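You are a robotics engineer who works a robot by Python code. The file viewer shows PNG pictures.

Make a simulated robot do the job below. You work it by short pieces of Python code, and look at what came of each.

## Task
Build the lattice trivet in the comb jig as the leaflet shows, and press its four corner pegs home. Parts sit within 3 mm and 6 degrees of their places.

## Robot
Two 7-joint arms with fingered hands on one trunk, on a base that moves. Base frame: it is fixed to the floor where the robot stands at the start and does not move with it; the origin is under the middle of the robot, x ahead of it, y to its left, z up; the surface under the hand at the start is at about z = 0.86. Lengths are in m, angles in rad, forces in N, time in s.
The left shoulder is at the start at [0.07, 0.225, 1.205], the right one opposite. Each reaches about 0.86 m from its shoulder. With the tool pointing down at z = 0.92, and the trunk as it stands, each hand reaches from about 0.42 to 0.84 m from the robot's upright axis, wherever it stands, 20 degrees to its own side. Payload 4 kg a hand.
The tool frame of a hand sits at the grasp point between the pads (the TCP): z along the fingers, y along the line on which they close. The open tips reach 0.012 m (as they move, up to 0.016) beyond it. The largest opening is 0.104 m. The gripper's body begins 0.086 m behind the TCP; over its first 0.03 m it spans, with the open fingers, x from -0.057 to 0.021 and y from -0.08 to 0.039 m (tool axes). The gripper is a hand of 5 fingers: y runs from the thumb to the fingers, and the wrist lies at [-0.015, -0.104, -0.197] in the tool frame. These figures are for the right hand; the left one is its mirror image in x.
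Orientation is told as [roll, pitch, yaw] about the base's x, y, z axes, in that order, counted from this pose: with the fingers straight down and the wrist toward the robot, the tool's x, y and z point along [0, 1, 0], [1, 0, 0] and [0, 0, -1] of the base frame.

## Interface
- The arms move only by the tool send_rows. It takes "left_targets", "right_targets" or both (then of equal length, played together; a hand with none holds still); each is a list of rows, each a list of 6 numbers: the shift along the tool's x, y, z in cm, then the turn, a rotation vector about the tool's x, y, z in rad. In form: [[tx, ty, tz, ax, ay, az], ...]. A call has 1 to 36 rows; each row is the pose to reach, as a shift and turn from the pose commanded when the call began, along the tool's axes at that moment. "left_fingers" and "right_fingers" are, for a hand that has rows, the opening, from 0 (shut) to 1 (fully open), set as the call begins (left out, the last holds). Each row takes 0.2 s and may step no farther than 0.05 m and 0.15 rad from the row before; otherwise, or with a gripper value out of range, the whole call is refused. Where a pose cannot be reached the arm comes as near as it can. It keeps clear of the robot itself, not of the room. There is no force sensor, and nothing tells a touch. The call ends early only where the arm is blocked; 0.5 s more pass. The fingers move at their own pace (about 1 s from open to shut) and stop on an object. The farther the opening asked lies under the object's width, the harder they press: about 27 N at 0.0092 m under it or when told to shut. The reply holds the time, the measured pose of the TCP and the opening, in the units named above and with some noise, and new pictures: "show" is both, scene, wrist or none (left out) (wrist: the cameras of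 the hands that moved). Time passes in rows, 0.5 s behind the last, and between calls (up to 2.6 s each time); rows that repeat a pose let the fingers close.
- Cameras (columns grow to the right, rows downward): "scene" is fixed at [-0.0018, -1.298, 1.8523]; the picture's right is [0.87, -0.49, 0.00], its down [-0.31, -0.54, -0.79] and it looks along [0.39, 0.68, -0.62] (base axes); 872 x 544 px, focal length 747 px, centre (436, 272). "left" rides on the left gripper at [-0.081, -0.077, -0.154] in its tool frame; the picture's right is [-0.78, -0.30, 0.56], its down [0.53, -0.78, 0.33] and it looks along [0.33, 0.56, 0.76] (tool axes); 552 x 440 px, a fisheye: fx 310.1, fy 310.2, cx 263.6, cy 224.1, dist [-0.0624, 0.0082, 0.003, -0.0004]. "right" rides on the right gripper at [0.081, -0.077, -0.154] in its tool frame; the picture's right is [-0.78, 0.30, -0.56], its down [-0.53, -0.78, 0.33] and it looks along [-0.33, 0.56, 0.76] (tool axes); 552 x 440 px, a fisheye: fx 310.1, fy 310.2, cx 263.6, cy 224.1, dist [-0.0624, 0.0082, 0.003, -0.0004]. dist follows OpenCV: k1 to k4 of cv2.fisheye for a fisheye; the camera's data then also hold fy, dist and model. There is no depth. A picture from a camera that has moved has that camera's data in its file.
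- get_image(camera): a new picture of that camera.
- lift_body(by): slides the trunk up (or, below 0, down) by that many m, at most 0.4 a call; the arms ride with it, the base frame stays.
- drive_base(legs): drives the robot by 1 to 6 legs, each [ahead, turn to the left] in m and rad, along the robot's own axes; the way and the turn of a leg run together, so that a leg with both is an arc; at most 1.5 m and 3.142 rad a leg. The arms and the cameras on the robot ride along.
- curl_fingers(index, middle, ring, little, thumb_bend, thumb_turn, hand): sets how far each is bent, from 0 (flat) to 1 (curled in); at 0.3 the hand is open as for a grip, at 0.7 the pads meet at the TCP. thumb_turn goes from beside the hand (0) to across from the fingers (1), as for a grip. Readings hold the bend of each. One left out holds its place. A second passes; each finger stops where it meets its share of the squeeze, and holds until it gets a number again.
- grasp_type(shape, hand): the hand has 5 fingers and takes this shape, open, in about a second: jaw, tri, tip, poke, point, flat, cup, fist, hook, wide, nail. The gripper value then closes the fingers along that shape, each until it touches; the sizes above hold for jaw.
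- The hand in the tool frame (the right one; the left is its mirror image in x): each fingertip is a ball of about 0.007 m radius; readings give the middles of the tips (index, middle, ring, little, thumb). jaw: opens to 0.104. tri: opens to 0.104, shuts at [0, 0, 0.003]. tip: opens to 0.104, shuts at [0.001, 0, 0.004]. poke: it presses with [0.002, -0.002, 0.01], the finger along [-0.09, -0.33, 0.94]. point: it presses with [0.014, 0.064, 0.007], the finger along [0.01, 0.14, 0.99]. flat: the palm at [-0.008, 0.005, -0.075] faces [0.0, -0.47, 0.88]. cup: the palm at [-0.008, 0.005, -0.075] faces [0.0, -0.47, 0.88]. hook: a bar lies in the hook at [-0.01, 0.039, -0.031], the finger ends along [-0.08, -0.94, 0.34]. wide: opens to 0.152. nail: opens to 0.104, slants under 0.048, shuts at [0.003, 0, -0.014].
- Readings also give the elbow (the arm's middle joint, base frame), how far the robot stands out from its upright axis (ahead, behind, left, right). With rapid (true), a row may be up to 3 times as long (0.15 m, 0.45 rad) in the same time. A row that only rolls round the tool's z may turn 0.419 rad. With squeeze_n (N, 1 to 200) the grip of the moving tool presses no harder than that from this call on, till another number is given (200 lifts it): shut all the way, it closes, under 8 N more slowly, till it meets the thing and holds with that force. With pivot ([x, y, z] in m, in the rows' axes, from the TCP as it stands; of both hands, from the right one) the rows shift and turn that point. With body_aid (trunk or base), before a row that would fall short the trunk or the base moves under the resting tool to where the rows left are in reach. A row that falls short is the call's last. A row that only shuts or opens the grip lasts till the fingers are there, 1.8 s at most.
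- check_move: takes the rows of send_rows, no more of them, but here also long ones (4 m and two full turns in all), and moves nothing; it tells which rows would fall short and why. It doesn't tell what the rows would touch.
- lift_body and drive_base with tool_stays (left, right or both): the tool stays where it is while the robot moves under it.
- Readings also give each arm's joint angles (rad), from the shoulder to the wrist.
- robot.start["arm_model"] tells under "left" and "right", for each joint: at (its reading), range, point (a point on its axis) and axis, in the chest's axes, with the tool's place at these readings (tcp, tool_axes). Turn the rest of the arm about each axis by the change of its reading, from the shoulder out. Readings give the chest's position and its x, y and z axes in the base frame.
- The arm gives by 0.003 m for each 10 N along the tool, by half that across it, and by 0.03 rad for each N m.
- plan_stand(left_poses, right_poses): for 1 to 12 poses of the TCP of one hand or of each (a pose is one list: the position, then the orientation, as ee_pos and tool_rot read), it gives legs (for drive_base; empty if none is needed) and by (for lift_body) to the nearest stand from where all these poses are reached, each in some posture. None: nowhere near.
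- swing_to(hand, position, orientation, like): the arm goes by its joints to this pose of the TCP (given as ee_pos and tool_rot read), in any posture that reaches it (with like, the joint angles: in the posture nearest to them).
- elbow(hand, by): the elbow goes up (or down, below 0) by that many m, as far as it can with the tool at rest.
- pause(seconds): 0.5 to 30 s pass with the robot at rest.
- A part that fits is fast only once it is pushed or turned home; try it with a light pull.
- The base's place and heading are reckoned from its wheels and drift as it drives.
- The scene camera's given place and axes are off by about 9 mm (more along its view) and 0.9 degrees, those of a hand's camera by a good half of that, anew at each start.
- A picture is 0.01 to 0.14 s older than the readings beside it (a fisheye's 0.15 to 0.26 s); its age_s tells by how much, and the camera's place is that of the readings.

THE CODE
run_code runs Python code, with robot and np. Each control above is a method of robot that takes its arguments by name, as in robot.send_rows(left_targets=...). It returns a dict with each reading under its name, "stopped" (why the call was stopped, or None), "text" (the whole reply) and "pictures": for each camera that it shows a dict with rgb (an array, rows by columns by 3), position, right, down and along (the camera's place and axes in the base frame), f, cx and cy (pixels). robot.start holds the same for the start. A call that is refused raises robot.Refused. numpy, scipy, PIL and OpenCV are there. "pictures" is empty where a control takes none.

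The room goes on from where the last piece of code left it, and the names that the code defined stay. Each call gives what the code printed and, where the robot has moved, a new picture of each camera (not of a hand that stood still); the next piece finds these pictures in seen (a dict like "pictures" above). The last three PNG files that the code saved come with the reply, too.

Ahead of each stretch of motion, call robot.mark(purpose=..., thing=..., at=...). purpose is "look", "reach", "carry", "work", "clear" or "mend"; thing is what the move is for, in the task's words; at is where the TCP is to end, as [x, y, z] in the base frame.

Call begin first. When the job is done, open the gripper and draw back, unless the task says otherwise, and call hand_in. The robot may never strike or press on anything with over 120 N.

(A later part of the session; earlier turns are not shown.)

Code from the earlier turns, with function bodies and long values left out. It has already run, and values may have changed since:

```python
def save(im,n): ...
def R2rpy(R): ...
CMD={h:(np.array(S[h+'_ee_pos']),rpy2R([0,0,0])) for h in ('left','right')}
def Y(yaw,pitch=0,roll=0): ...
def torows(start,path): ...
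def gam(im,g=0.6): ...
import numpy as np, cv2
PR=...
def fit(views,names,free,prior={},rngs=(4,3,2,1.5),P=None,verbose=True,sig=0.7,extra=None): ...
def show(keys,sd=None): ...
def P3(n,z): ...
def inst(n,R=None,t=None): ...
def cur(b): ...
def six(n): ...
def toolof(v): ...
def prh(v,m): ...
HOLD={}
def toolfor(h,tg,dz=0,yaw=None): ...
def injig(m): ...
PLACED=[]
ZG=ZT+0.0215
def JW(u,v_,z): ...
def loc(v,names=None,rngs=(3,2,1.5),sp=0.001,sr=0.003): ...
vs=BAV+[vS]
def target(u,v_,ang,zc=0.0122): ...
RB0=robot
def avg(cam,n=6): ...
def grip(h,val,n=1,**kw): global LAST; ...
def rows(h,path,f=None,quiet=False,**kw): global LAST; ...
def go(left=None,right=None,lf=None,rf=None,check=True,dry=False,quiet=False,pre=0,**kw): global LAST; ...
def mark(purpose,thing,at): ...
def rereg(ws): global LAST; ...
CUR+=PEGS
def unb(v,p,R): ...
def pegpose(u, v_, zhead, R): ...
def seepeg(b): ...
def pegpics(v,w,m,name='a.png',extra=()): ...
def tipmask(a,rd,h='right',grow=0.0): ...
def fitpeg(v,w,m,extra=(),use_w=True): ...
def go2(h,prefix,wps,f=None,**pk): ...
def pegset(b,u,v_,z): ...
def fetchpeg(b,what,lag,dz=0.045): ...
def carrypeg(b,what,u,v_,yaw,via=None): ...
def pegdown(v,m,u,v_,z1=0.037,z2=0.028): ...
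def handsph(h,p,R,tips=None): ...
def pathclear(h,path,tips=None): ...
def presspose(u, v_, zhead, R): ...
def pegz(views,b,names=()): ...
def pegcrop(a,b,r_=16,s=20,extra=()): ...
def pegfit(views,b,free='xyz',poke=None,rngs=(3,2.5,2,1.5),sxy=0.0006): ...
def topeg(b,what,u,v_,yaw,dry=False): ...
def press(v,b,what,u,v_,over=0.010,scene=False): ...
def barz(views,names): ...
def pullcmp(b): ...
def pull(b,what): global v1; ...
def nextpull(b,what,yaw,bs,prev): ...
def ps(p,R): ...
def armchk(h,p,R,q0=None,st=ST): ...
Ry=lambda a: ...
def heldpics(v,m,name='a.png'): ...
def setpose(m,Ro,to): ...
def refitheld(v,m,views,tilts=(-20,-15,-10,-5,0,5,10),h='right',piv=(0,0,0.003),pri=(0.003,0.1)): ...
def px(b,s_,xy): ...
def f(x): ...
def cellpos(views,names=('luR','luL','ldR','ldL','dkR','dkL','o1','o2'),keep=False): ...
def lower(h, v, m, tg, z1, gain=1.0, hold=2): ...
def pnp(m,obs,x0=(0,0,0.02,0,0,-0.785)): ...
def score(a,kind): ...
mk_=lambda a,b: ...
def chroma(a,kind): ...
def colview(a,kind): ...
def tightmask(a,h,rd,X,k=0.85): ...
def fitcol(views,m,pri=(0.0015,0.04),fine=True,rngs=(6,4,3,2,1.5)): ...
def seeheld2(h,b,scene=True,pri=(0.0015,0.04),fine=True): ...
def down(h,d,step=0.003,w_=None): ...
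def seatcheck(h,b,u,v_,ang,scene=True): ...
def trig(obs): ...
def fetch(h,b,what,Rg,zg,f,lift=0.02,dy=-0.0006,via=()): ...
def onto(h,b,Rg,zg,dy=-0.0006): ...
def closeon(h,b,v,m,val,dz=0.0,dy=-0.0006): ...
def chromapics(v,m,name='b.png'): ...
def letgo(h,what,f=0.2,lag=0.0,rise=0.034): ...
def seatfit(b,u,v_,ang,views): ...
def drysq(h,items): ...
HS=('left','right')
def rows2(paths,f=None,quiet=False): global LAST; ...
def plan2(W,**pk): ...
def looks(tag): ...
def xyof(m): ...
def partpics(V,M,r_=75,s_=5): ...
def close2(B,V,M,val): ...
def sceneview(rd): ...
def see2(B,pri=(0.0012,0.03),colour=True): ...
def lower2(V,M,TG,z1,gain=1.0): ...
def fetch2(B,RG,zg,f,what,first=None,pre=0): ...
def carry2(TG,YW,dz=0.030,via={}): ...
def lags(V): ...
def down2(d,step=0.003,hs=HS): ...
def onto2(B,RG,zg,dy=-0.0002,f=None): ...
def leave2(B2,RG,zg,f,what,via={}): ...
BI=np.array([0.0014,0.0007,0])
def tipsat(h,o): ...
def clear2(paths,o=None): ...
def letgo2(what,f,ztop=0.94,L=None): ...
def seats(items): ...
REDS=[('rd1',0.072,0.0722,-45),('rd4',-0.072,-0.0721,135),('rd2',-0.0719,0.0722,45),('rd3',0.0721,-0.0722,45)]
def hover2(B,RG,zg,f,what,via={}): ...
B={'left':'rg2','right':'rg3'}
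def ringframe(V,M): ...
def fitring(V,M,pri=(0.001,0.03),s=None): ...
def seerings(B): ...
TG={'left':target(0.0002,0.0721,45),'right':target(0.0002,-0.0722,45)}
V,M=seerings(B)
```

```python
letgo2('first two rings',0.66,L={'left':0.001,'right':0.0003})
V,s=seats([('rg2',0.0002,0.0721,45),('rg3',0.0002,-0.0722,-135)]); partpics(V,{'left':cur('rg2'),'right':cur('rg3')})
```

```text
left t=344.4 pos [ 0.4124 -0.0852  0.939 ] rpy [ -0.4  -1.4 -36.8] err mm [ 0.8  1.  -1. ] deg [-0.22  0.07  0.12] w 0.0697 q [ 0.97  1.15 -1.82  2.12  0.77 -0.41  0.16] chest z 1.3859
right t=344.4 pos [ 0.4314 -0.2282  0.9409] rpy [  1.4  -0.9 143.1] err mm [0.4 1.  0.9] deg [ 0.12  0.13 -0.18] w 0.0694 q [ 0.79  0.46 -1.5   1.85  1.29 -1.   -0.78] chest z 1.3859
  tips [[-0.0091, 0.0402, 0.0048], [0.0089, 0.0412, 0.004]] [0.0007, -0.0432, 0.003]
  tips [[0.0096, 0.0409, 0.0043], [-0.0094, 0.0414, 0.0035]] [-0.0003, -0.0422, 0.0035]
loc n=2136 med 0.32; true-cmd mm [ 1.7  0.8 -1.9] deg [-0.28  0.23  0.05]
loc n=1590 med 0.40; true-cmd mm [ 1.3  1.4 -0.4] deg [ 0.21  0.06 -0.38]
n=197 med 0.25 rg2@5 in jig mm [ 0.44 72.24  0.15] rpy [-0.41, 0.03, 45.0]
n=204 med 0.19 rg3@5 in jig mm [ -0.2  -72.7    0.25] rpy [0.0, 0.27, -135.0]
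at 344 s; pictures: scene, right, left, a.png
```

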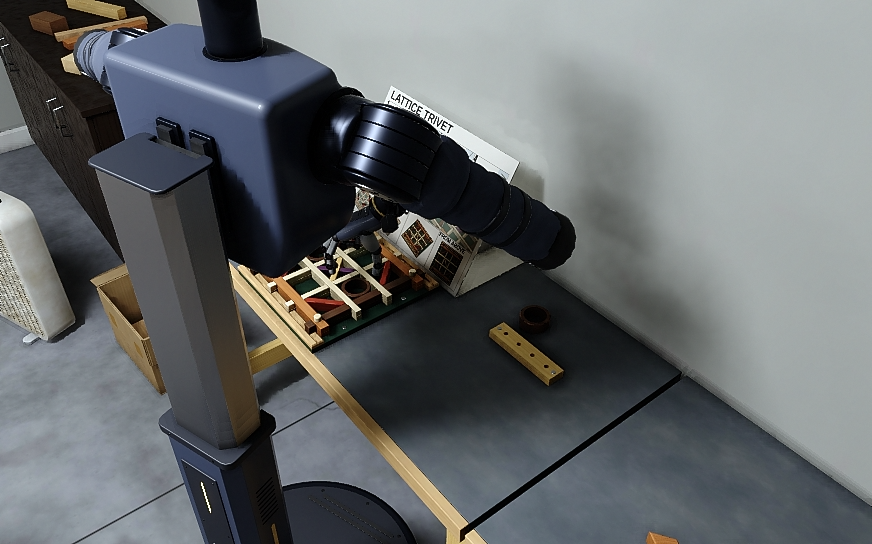

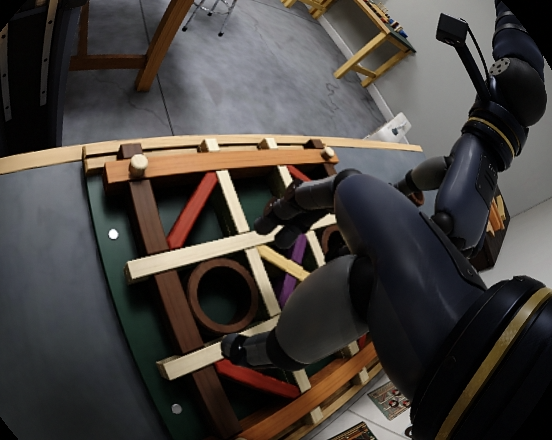

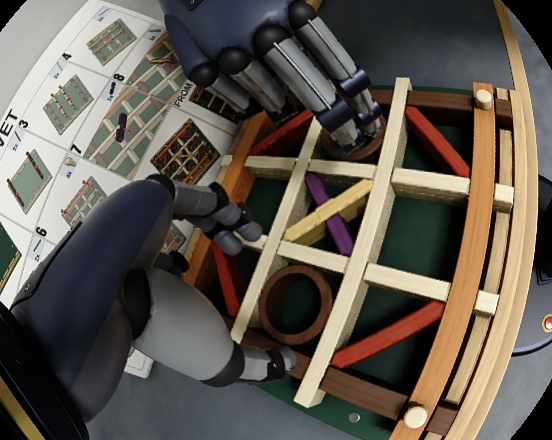

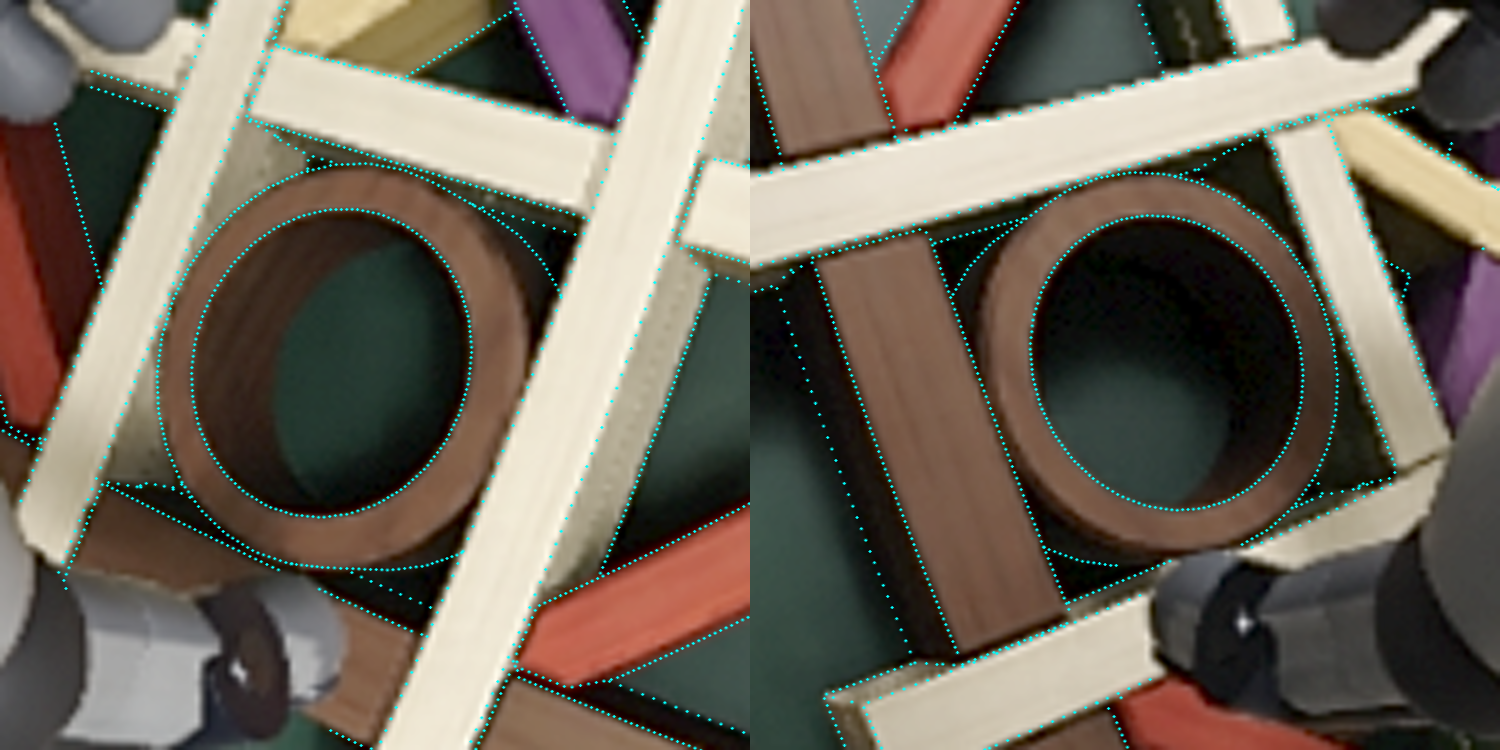

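```python
PLACED+= [cur('rg2'),cur('rg3')]
B={'left':'rg1','right':'rg4'}; RG={'left':Y(-65,-1),'right':Y(95,-1)}
for via in({},{'right':[(JW(0.09,-0.27,0.943),Y(118,-1))]}):
    W={h:via.get(h,[])+[(np.r_[P3(b,0)[:2],0.942],RG[h]),(P3(b,ZG+0.028),RG[h],0.016),(P3(b,ZG),RG[h],0.016)] for h,b in B.items()}; P=plan2(W); clear2(P,0.7)
    print(RB0.check_move(**{h+'_targets':torows(CMD[h],P[h]) for h in P})['text'][:60])
armchk('left',P3('rg1',ZG),RG['left']); armchk('right',P3('rg4',ZG),RG['right'])
```

```text
clearance mm leaflet L 135 R 36 wall L 308 R 70 hands 60 16 rows
every row is in reach
left fingertips at the last pose, as n
clearance mm leaflet L 135 R 67 wall L 308 R 70 hands 61 17 rows
every row is in reach
left fingertips at the last pose, as n
e 0.0000 margin 0.70 body 0.305 world 0.048 q [ 0.34  1.05 -0.7   1.06  1.93 -1.31 -2.02] elbow [-0.295  0.326  1.225] wrist [-0.065  0.472  1.076]
e 0.0000 margin 0.97 body 0.304 world 0.048 q [ 0.48  1.08 -1.1   1.54  1.82 -0.65 -1.22] elbow [ 0.049 -0.628  1.239] wrist [ 0.245 -0.45   1.075]
at 344 s; pictures: scene
```

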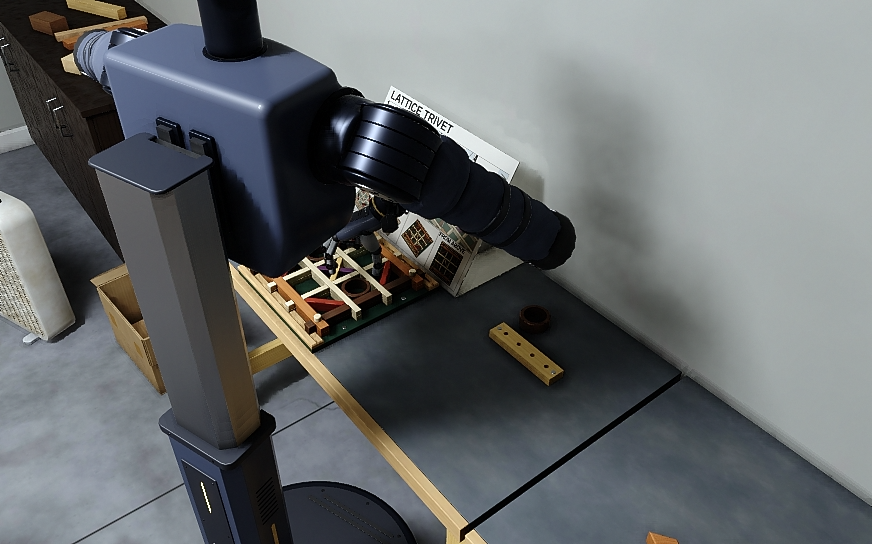

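```python
hover2(B,RG,ZG+0.002,0.70,'last two rings',via={'right':[(JW(0.10,-0.255,0.943),Y(118,-1))]})
V,M=onto2(B,RG,ZG+0.0022,dy=0.0003)
```

```text
clearance mm leaflet L 135 R 61 wall L 308 R 70 hands 60 15 rows
left t=347.9 pos [0.3247 0.1969 0.9073] rpy [ -0.1  -1.1 -65.3] err mm [ 0.6  0.3 -0.8] deg [-0.13  0.07 -0.3 ] w 0.074 q [ 1.06  1.21 -1.84  1.14  2.51 -1.08 -2.18] chest z 1.3847
right t=347.9 pos [ 0.7017 -0.4639  0.9075] rpy [ 0.2 -1.1 94.7] err mm [-0.4 -0.1 -0.6] deg [ 0.13  0.18 -0.33] w 0.0733 q [ 0.62  1.16 -1.26  1.63  1.87 -0.61 -1.16] chest z 1.3847
  tips [[-0.0095, 0.0434, 0.0038], [0.0098, 0.0435, 0.004]] [-0.0001, -0.044, 0.003]
  tips [[0.0093, 0.0429, 0.0039], [-0.0093, 0.0433, 0.0041]] [-0.0001, -0.0435, 0.0031]
loc n=1366 med 0.24; true-cmd mm [ 0.4 -0.4 -0.7] deg [-0.18 -0.01 -0.23]
n 190 med|e| 0.15
rg1.x=324.09 rg1.y=196.63
loc n=775 med 0.20; true-cmd mm [ 0.  -0.6 -0.9] deg [ 0.19  0.14 -0.45]
n 181 med|e| 0.21
rg4.x=702.00 rg4.y=-463.75
left t=349.3 pos [0.3237 0.1979 0.8824] rpy [  0.5  -0.7 -64.8] err mm [ 0.1  0.6 -0.7] deg [ 0.25 -0.32 -0.  ] w 0.074 q [ 0.99  1.16 -1.82  1.07  2.54 -1.06 -2.24] chest z 1.385
right t=349.3 pos [ 0.7017 -0.462   0.883 ] rpy [-0.2 -1.  95.1] err mm [-0.3  1.5 -0.1] deg [ 0.25 -0.08 -0.32] w 0.0733 q [ 0.59  1.11 -1.25  1.57  1.88 -0.59 -1.23] chest z 1.385
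  tips [[-0.0095, 0.0434, 0.0038], [0.0098, 0.0435, 0.004]] [-0.0001, -0.044, 0.003]
  tips [[0.0093, 0.0429, 0.0039], [-0.0093, 0.0433, 0.0041]] [-0.0001, -0.0435, 0.0031]
loc n=1000 med 0.25; true-cmd mm [ 0.7 -0.4 -0.3] deg [ 0.07 -0.31  0.08]
n 207 med|e| 0.22
in hand mm [-1.08  0.12 10.88] axis [0.904  0.4274 0.0127] up [ 0.0066  0.0157 -0.9999]
loc n=469 med 0.16; true-cmd mm [ 0.6 -0.5  0.8] deg [ 0.14 -0.23 -0.4 ]
n 159 med|e| 0.25
in hand mm [ 0.45 -0.02 12.03] axis [-0.9961 -0.0881  0.005 ] up [-0.0064  0.016  -0.9999]
at 349 s; pictures: scene, right, left, a.png
```

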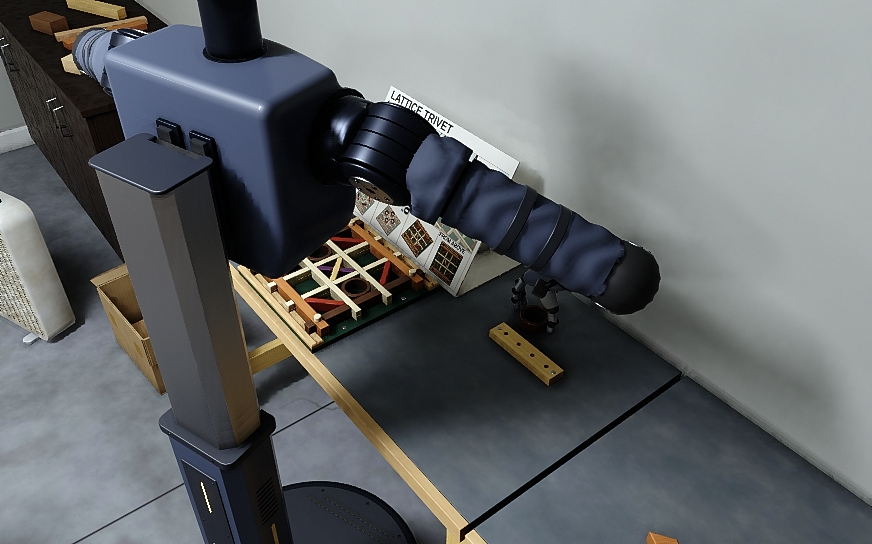

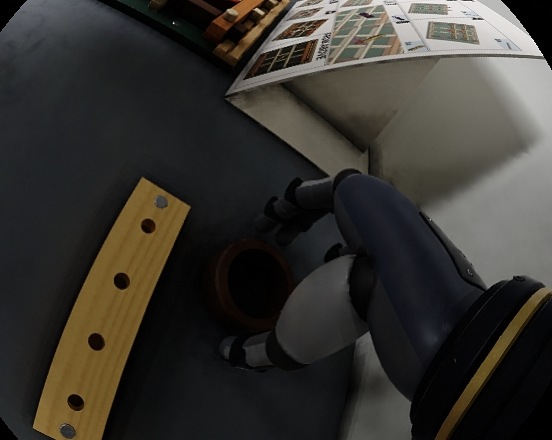

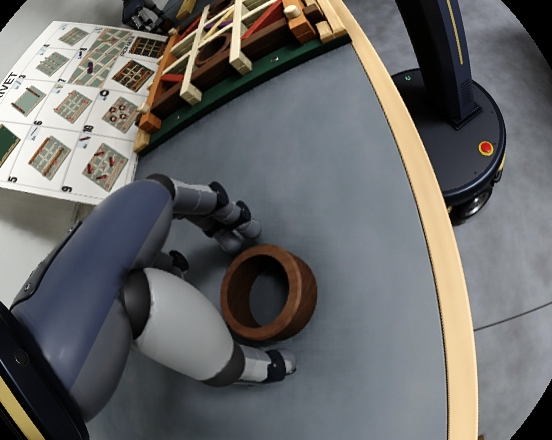

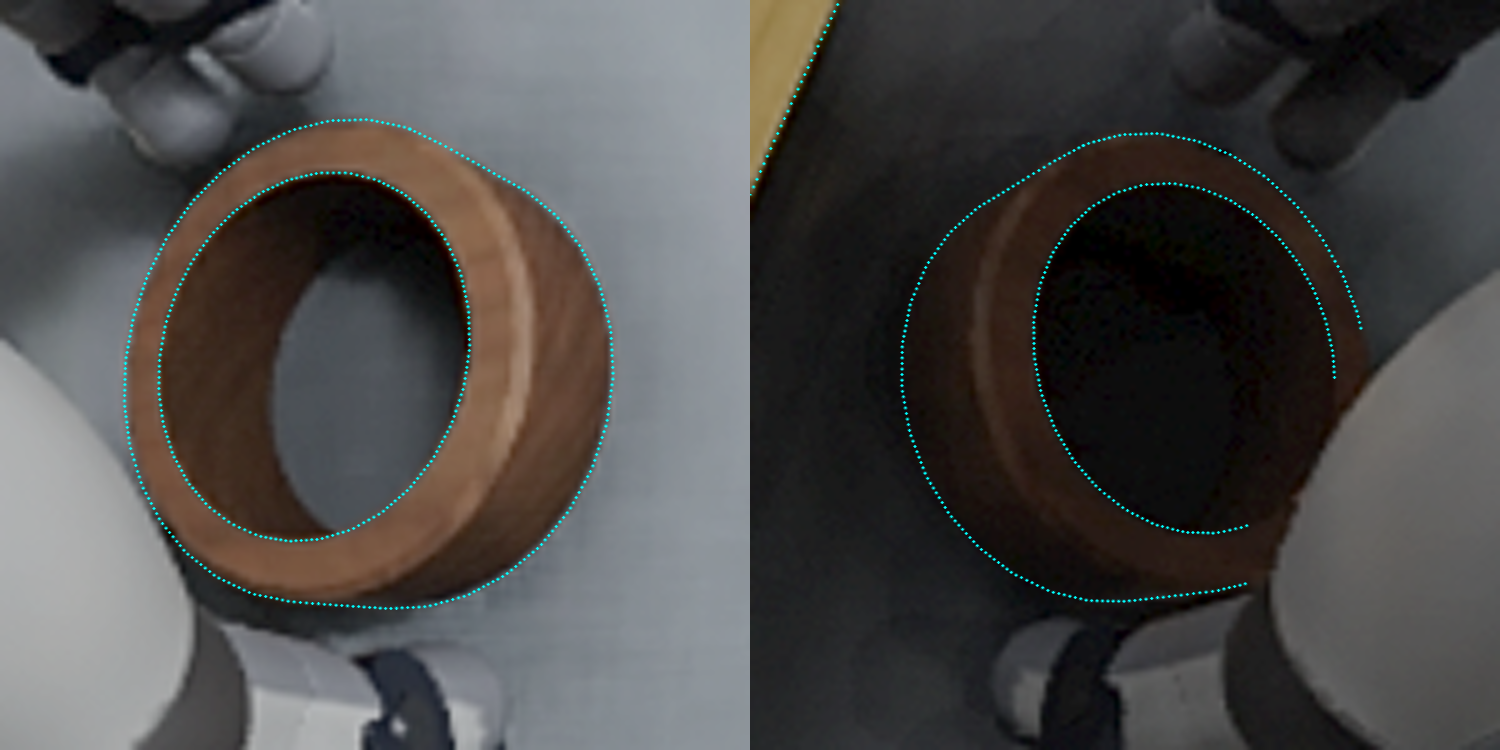

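```python
V,M=close2(B,V,M,0.50); ringframe(V,M)
TG={'left':target(-0.0720,0.0001,38),'right':target(0.0722,0.0001,35)}
P=carry2({h:(TG[h][0]-BI,TG[h][1]) for h in HS},{'left':-44,'right':133},via={'right':[(JW(0.10,-0.24,0.952),Y(110,-1))]})
print(RB0.check_move(**{h+'_targets':torows(CMD[h],P[h]) for h in P})['text'][:60],[np.round(np.degrees(R2rpy(P[h][-1][1])),1) for h in HS])
```

```text
left t=350.8 pos [0.3236 0.198  0.8825] rpy [  0.5  -0.7 -64.8] err mm [ 0.   0.7 -0.6] deg [ 0.25 -0.32 -0.  ] w 0.0525 q [ 0.99  1.16 -1.82  1.07  2.54 -1.06 -2.24] chest z 1.385
right t=350.8 pos [ 0.7018 -0.4621  0.8832] rpy [-0.2 -1.  95.1] err mm [-0.2  1.4  0.1] deg [ 0.25 -0.08 -0.32] w 0.052 q [ 0.59  1.11 -1.25  1.57  1.88 -0.59 -1.23] chest z 1.385
  tips [[-0.0087, 0.0341, 0.0039], [0.0085, 0.0342, 0.0034]] [-0.0004, -0.0353, 0.0028]
  tips [[0.0087, 0.0333, 0.0041], [-0.0091, 0.0332, 0.004]] [0.0001, -0.0343, 0.0032]
loc n=972 med 0.23; true-cmd mm [ 0.6  0.  -0.8] deg [ 0.14 -0.28  0.07]
n 170 med|e| 0.10
in hand mm [-0.71  0.6  10.39] axis [0.9041 0.4273 0.0064] up [ 0.0026  0.0094 -1.    ]
rg1@2.x=324.00 rg1@2.y=196.36 rg1@2.z=0.00 rg1@2.r=-0.16 rg1@2.p=-0.34
loc n=467 med 0.15; true-cmd mm [ 0.8 -0.7  0.8] deg [ 0.12 -0.25 -0.41]
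n 119 med|e| 0.17
in hand mm [ 0.42  0.83 11.96] axis [-0.9961 -0.0879  0.0081] up [-0.0089  0.0086 -0.9999]
rg4@2.x=702.36 rg4@2.y=-463.06 rg4@2.z=0.14 rg4@2.r=0.38 rg4@2.p=0.16
clearance mm leaflet L 199 R 60 wall L 352 R 70 hands 44 19 rows
left [(-49, 364, -7), (-49, 364, 3), (-49, 363, 19), (-49, 359, 40), (-50, 345, 55), (-52, 313, 57), (-55, 277, 57), (-57, 241, 57), (-59, 206, 57), (-62, 170, 57), (-64, 134, 57), (-67, 98, 57), (-69, 63, 57), (-72, 27, 57), (-73, 3, 54), (-73, 0, 43), (-73, 0, 34), (-73, 0, 31), (-73, 0, 30)]
right [(235, -341, -8), (235, -341, 3), (234, -339, 21), (232, -335, 44), (215, -322, 55), (184, -300, 55), (153, -277, 56), (124, -253, 56), (104, -224, 56), (93, -189, 56), (89, -151, 56), (84, -112, 57), (80, -74, 57), (75, -36, 57), (71, -6, 54), (71, 0, 44), (71, 0, 34), (71, 0, 31), (71, 0, 30)]
every row is in reach
left fingertips at the last pose, as n [array([  0.1,  -0.5, -44.1]), array([ -0.5,  -0.5, 133. ])]
at 351 s; pictures: scene, right, left, a.png
```

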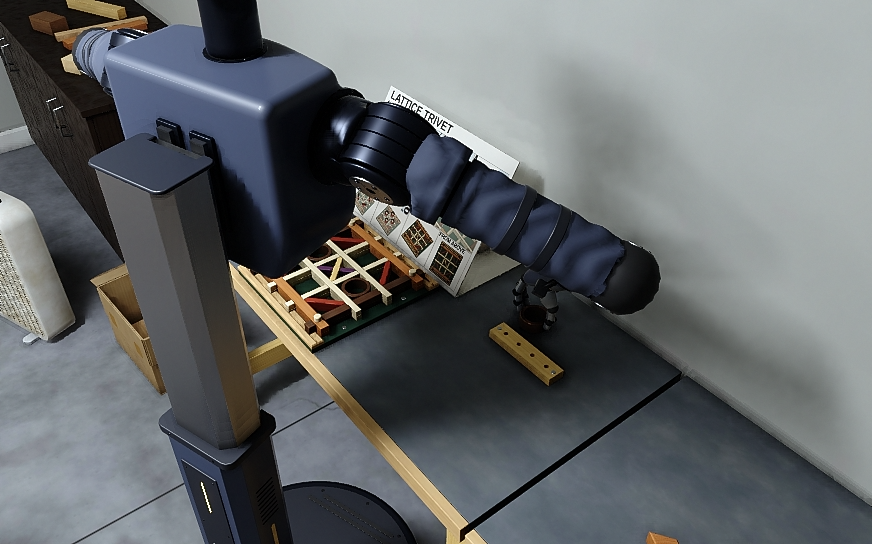

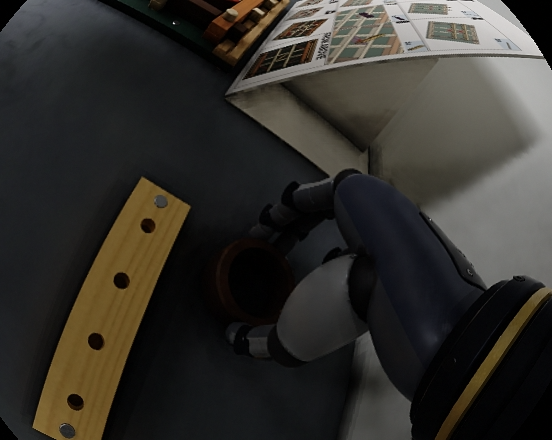

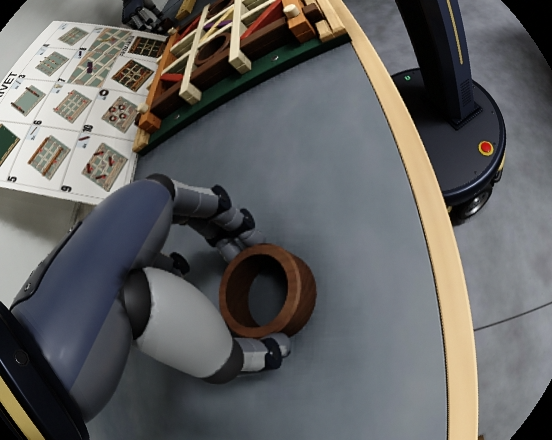

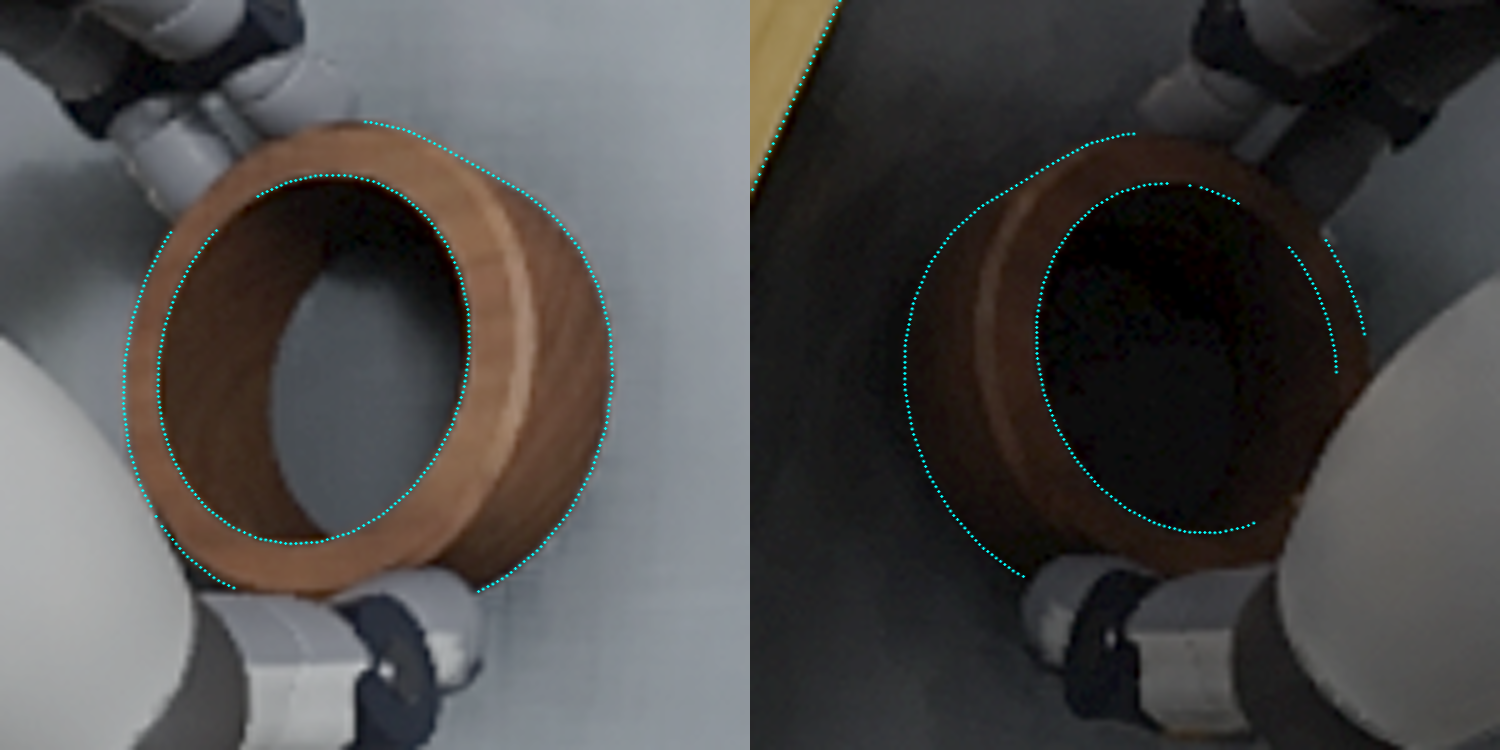

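```python
for h in HS: HOLD[h][0][1]-=0.001
mark('carry','last two rings',toolfor('right',TG['right'],0.013,133)[0]); rows2(P); V,M=seerings(B); cp=cellpos([V['left'],V['right']])
```

```text
left t=355.1 pos [ 0.3495 -0.1682  0.9241] rpy [  0.4  -0.8 -43.9] err mm [ 0.5 -0.9  0.5] deg [-0.   -0.36  0.19] w 0.0536 q [ 0.66  1.1  -1.73  2.27  0.35 -0.55  0.32] chest z 1.3849
right t=355.1 pos [ 0.4912 -0.1492  0.9252] rpy [ -0.5  -0.9 132.7] err mm [-1.5 -0.4  0. ] deg [ 0.27  0.25 -0.3 ] w 0.0535 q [ 0.84  0.3  -1.46  1.54  1.33 -0.92 -0.78] chest z 1.3849
  tips [[-0.0087, 0.0341, 0.0039], [0.0096, 0.033, 0.0047]] [0.0001, -0.0361, 0.0032]
  tips [[0.0087, 0.0333, 0.0041], [-0.0091, 0.0332, 0.004]] [-0.0005, -0.0366, 0.0028]
loc n=1701 med 0.35; true-cmd mm [ 1.1  0.1 -1.2] deg [-0.08 -0.31  0.05]
loc n=1892 med 0.29; true-cmd mm [ 1.1  0.6 -0.7] deg [ 0.47  0.35 -0.56]
n=170 med 0.17 rg1@3 in jig mm [-72.97   0.55  29.04] rpy [0.31, -1.0, 38.05]
in hand mm [-0.85 -0.55 10.58] axis [ 9.999e-01  2.000e-04 -1.210e-02] up [-0.0121  0.0197 -0.9997]
rg1@3.x=349.42(0.22) rg1@3.y=-167.27(0.14) rg1@3.z=40.06(0.28) rg1@3.r=0.31(0.35) rg1@3.p=-1.00(0.30)
n=123 med 0.21 rg4@3 in jig mm [71.95 -1.04 30.31] rpy [-1.05, -0.85, -145.56]
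in hand mm [ 0.86 -0.38 11.33] axis [ 9.997e-01  4.000e-04 -2.480e-02] up [-2.480e-02  5.000e-04 -9.997e-01]
rg4@3.x=493.17(0.22) rg4@3.y=-148.79(0.36) rg4@3.z=41.33(0.45) rg4@3.r=-1.05(0.48) rg4@3.p=-0.85(0.39)
luR v -36.08 slope deg -0.25 n 299 | luL v 36.01 slope deg 0.06 n 114 | ldR u -35.99 slope deg -0.05 n 352 | ldL u 35.93 slope deg 0.02 n 282 | dkR v -111.41 slope deg -0.11 n 341 | dkL v 111.18 slope deg -0.05 n 149 | o1 u -110.88 slope deg 0.00 n 354 | o2 u 111.21 slope deg -0.01 n 126 |
at 355 s; pictures: scene, right, left, a.png
```

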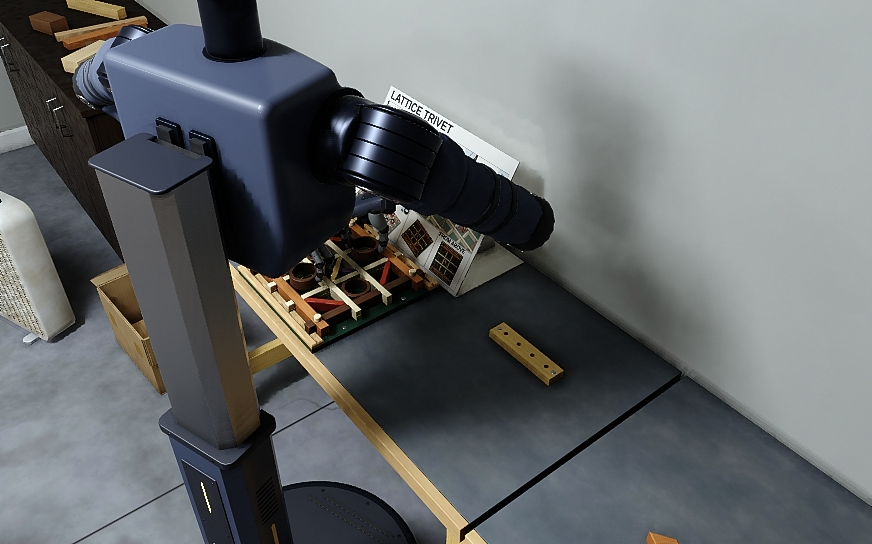

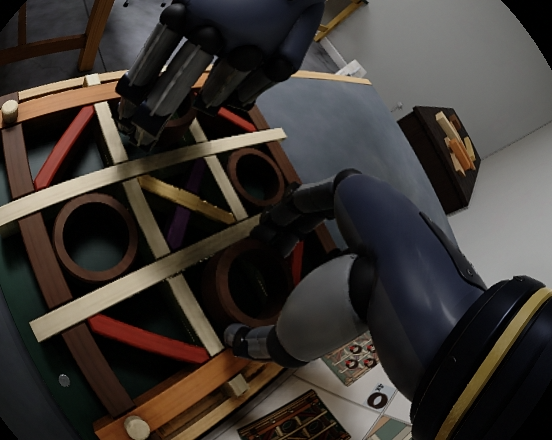

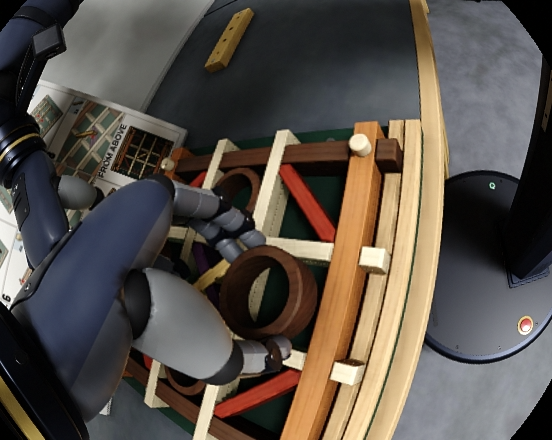

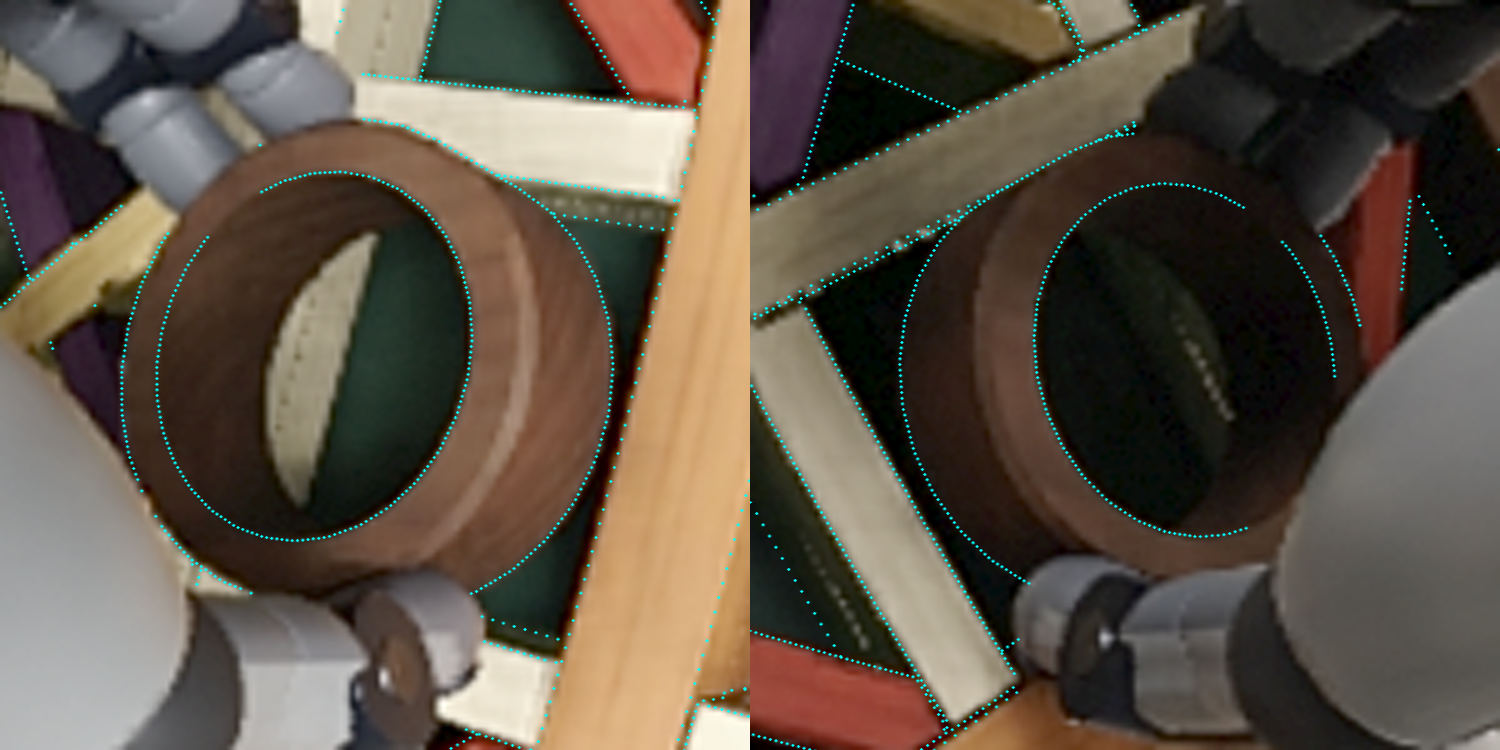

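```python
TG={'left':target(-0.0719,0.0,38),'right':target(0.0721,-0.0001,35)}
lower2(V,M,TG,0.014,gain=0.7); L=lags(V); V,M=seerings(B)
```

```text
left move mm [  1.3  -0.  -15.5] deg [-0.66  0.33 -0.04]
right move mm [ -0.5   1.  -16.3] deg [-0.14 -0.94  0.39]
left t=357.2 pos [ 0.3508 -0.1675  0.9087] rpy [ -0.7  -1.  -43.9] err mm [ 0.5 -0.2  0.5] deg [-0.24 -0.06  0.16] w 0.0533 q [ 0.66  1.08 -1.73  2.21  0.37 -0.5   0.31] chest z 1.3849
right t=357.2 pos [ 0.491  -0.1471  0.9102] rpy [-1.100e+00  1.000e-01  1.332e+02] err mm [-1.2  0.7  1.3] deg [ 0.13  0.14 -0.18] w 0.0535 q [ 0.83  0.29 -1.47  1.5   1.31 -0.9  -0.8 ] chest z 1.3849
  tips [[-0.009, 0.0336, 0.0041], [0.0096, 0.033, 0.0047]] [0.0001, -0.0361, 0.0032]
  tips [[0.0087, 0.0333, 0.0041], [-0.0091, 0.0332, 0.004]] [-0.0005, -0.0366, 0.0028]
lags mm {'left': np.float64(0.9), 'right': np.float64(1.6)}
loc n=1716 med 0.32; true-cmd mm [1.  0.3 0. ] deg [-0.36 -0.04  0.05]
loc n=1865 med 0.32; true-cmd mm [1.9 0.7 1.5] deg [ 0.26  0.01 -0.46]
n=145 med 0.13 rg1@4 in jig mm [-72.46   0.1   14.51] rpy [0.17, 1.39, 38.01]
in hand mm [-0.9  -0.73 10.84] axis [ 9.999e-01 -2.000e-04  1.060e-02] up [ 0.0106  0.021  -0.9997]
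rg1@4.x=349.99(0.27) rg1@4.y=-167.64(0.14) rg1@4.z=25.53(0.30) rg1@4.r=0.17(0.36) rg1@4.p=1.39(0.30)
n=109 med 0.23 rg4@4 in jig mm [73.02 -0.3  16.32] rpy [0.48, 0.03, -145.08]
in hand mm [ 0.81 -0.57 11.22] axis [ 9.998e-01  4.000e-04 -2.170e-02] up [-0.0217  0.0074 -0.9997]
rg4@4.x=494.13(0.25) rg4@4.y=-147.92(0.42) rg4@4.z=27.33(0.49) rg4@4.r=0.48(0.55) rg4@4.p=0.03(0.46)
at 357 s; pictures: scene, right, left, a.png
```

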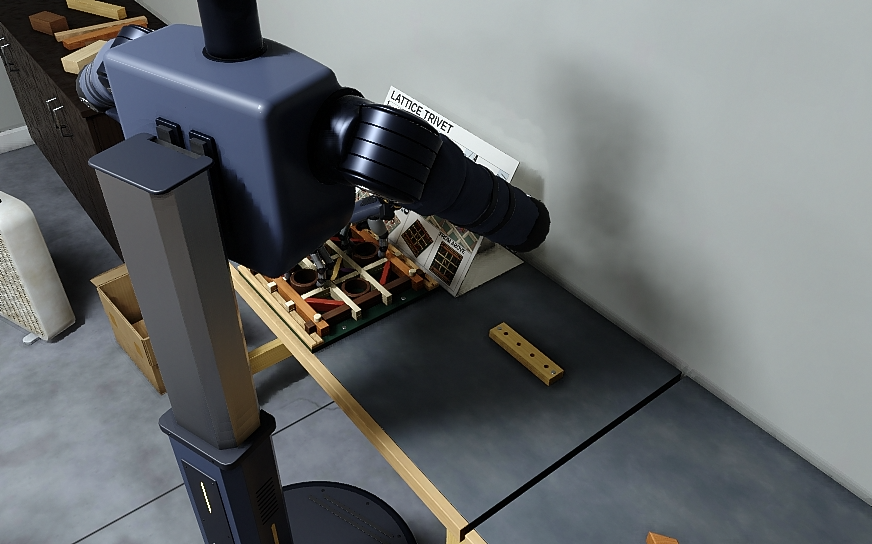

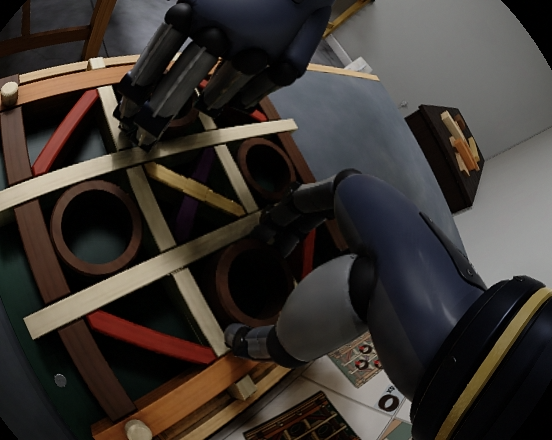

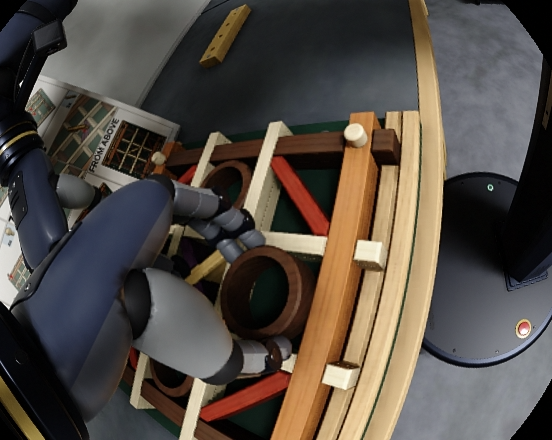

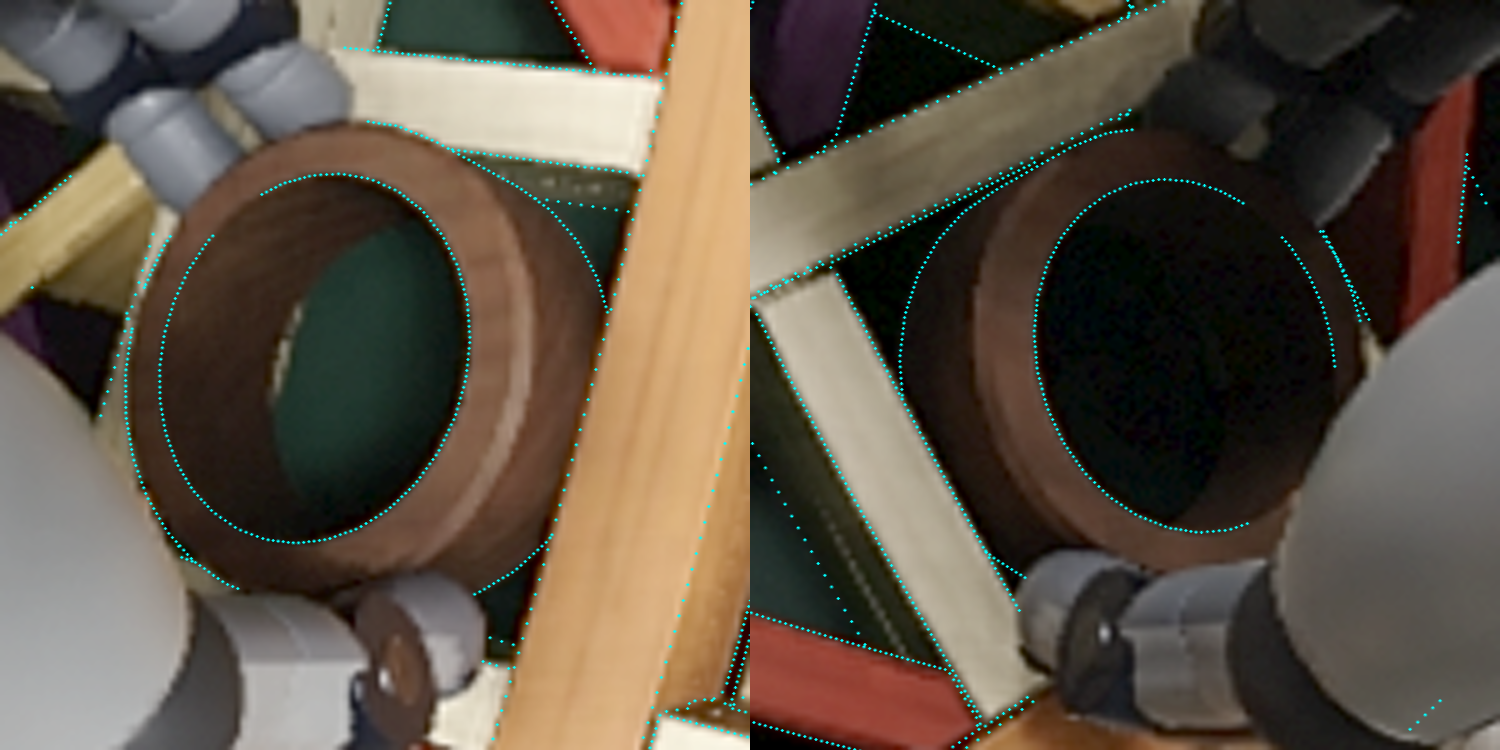

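```python
letgo2('last two rings',0.66,ztop=0.945,L={'left':0.0003,'right':0.0005})
V,s=seats([('rg1',-0.0719,0.0,38),('rg4',0.0721,-0.0001,-145)]); partpics(V,{'left':cur('rg1'),'right':cur('rg4')})
```

```text
left t=360.0 pos [ 0.3505 -0.1669  0.9449] rpy [ -0.6  -1.  -43.9] err mm [ 0.2  0.4 -0.1] deg [-0.16 -0.14  0.16] w 0.0683 q [ 0.71  1.13 -1.73  2.32  0.44 -0.57  0.29] chest z 1.3849
right t=360.0 pos [ 0.4931 -0.1469  0.9451] rpy [ -1.2   0.2 133.2] err mm [0.9 0.9 0.1] deg [ 0.13 -0.02 -0.18] w 0.0708 q [ 0.88  0.31 -1.45  1.6   1.3  -0.96 -0.73] chest z 1.3849
  tips [[-0.0092, 0.0408, 0.0042], [0.0091, 0.0413, 0.0034]] [-0.0007, -0.0417, 0.004]
  tips [[0.0081, 0.041, 0.0037], [-0.0086, 0.0414, 0.0043]] [-0.0003, -0.0439, 0.0023]
loc n=1784 med 0.29; true-cmd mm [ 0.9  0.  -2.1] deg [-0.33 -0.08  0.04]
loc n=1986 med 0.30; true-cmd mm [2.2 0.5 0.3] deg [ 0.27  0.02 -0.44]
n=217 med 0.21 rg1@4 in jig mm [-71.71   0.28   0.46] rpy [-0.12, 0.24, 38.0]
n=235 med 0.26 rg4@4 in jig mm [72.55 -0.85  0.84] rpy [-0.68, -0.38, -145.0]
at 360 s; pictures: scene, right, left, a.png
```

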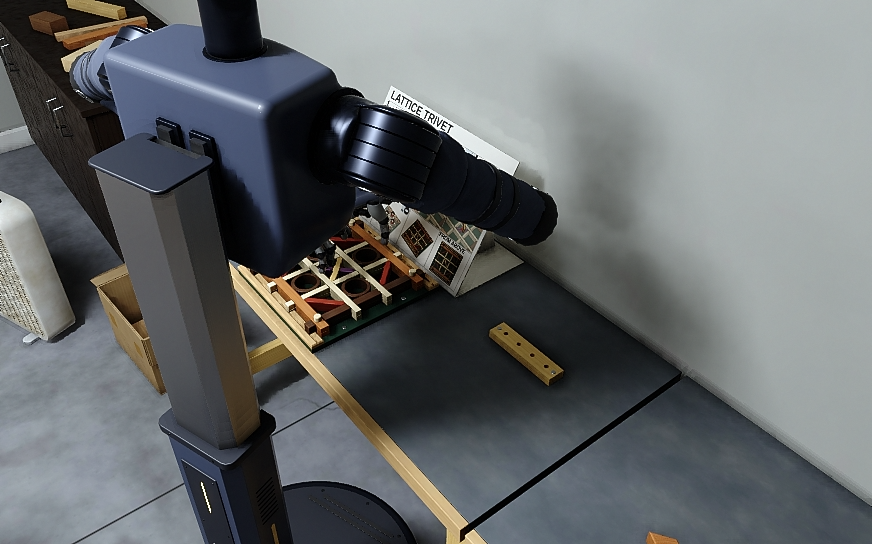

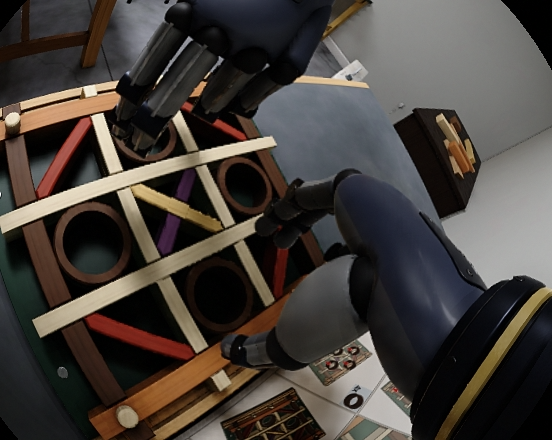

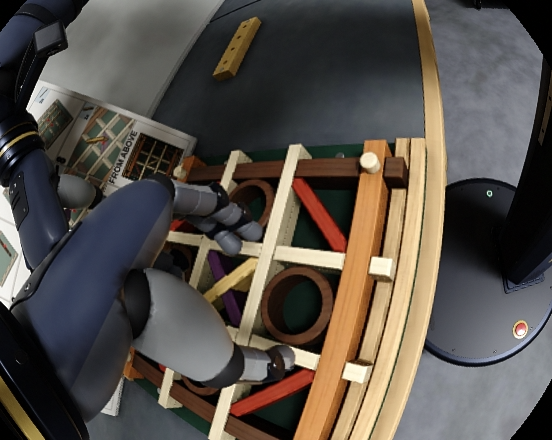

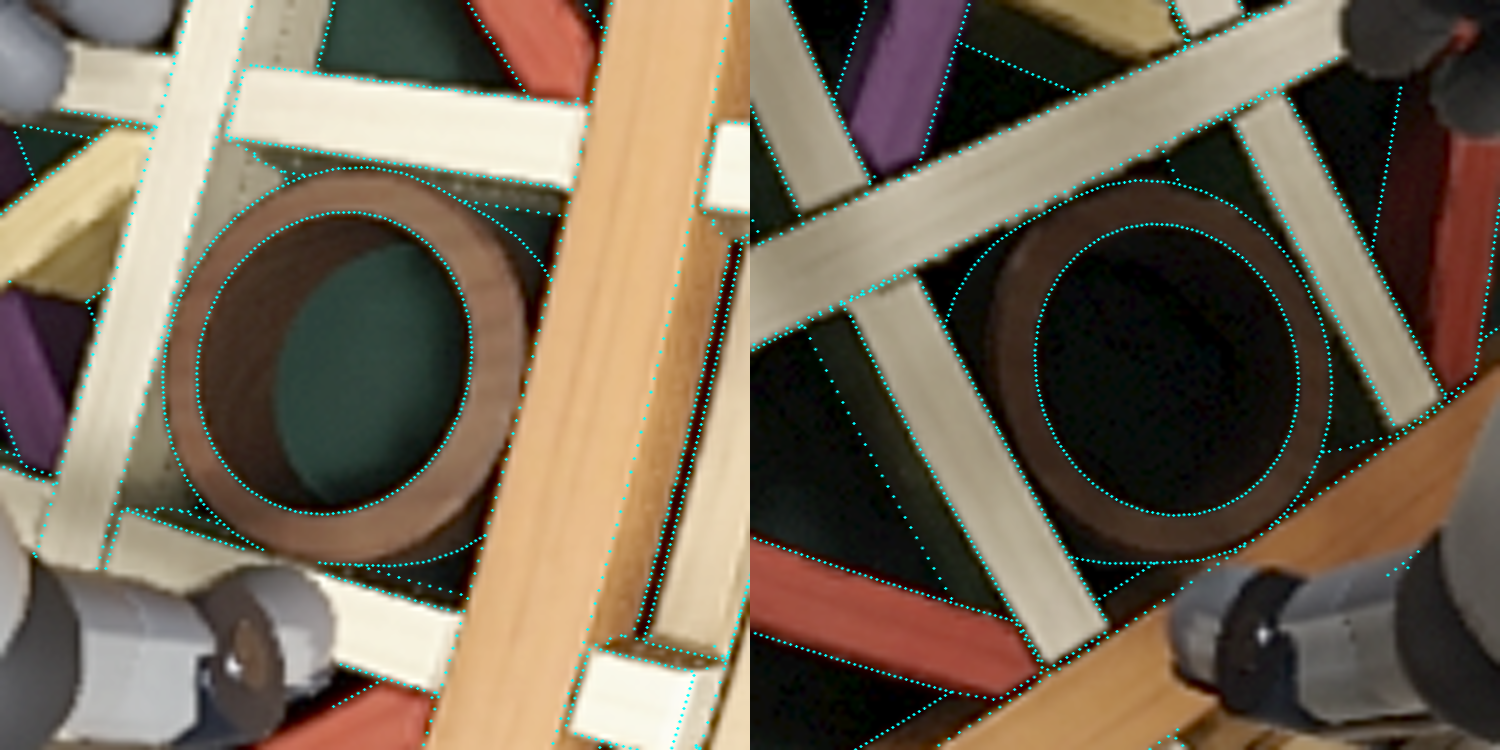

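```python
W={'left':[(JW(-0.055,0.10,0.985),Y(-60)),(JW(-0.02,0.25,1.01),Y(-82))],'right':[(JW(0.045,-0.10,0.985),Y(118)),(JW(-0.01,-0.26,1.01),Y(95))]}
P=plan2(W); clear2(P,1.0); mark('clear','lattice trivet',W['right'][-1][0]); rows2(P,f=1.0)
V=looks('final'); [loc(V[h]) for h in HS]; s=sceneview(V['left']['rd']); vs=[V['left'],V['right'],s]
barz(vs,['dkR','dkL','luR','luL','ldR','ldL','o1','o2']); cp=cellpos(vs[:2])
for b in('pg1','pg2','pg3','pg4'): pegfit(vs,b)
for b,u,v_,a in REDS+[('pur',0.0002,0.0001,-45),('yel',0.0002,0.0001,-135),('rg1',-0.072,0,0),('rg4',0.072,0,0),('rg2',0,0.072,0),('rg3',0,-0.072,0)]: seatfit(b,u,v_,a,vs)
save(cv2.resize(gam(V['left']['rgb'],0.7),None,fx=2.6,fy=2.6,interpolation=cv2.INTER_CUBIC),'a.png'); save(cv2.resize(gam(V['right']['rgb'],0.7),None,fx=2.6,fy=2.6,interpolation=cv2.INTER_CUBIC),'b.png')
```

```text
clearance mm leaflet L 195 R 83 wall L 325 R 185 hands 24 10 rows
right hand would fall short: row 8, 9, 10 (row 8: joint 4 at its end (1 is at the shoulder); short by 0.018 m and 0.035 rad; the last pose is in reach with the trunk moved by 0.05 m; with body_aid the robot looks for a place from which the rows are in reach)
left fingertips at the last pose, as now bent (base frame): [[0.359, 0.054, 1.006], [0.377, 0.056, 1.006], [0.386, 0.106, 1.065], [0.397, 0.109, 1.072], [0.357, 0.137, 1.007]]
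right fingertips at the last pose, as now bent (base frame): [[0.
Traceback (most recent call last):
  File "code167", line 2, in <module>
    P=plan2(W); clear2(P,1.0); mark('clear','lattice trivet',W['right'][-1][0]); rows2(P,f=1.0)
                                                                                 ~~~~~^^^^^^^^^
  File "code139", line 7, in rows2
    if not c['text'].startswith('every row is in reach'): print(c['text'][:500]); raise RuntimeError('not in reach')
                                                                                  ^^^^^^^^^^^^^^^^^^^^^^^^^^^^^^^^^^
RuntimeError: not in reach
at 360 s; pictures: scene
```

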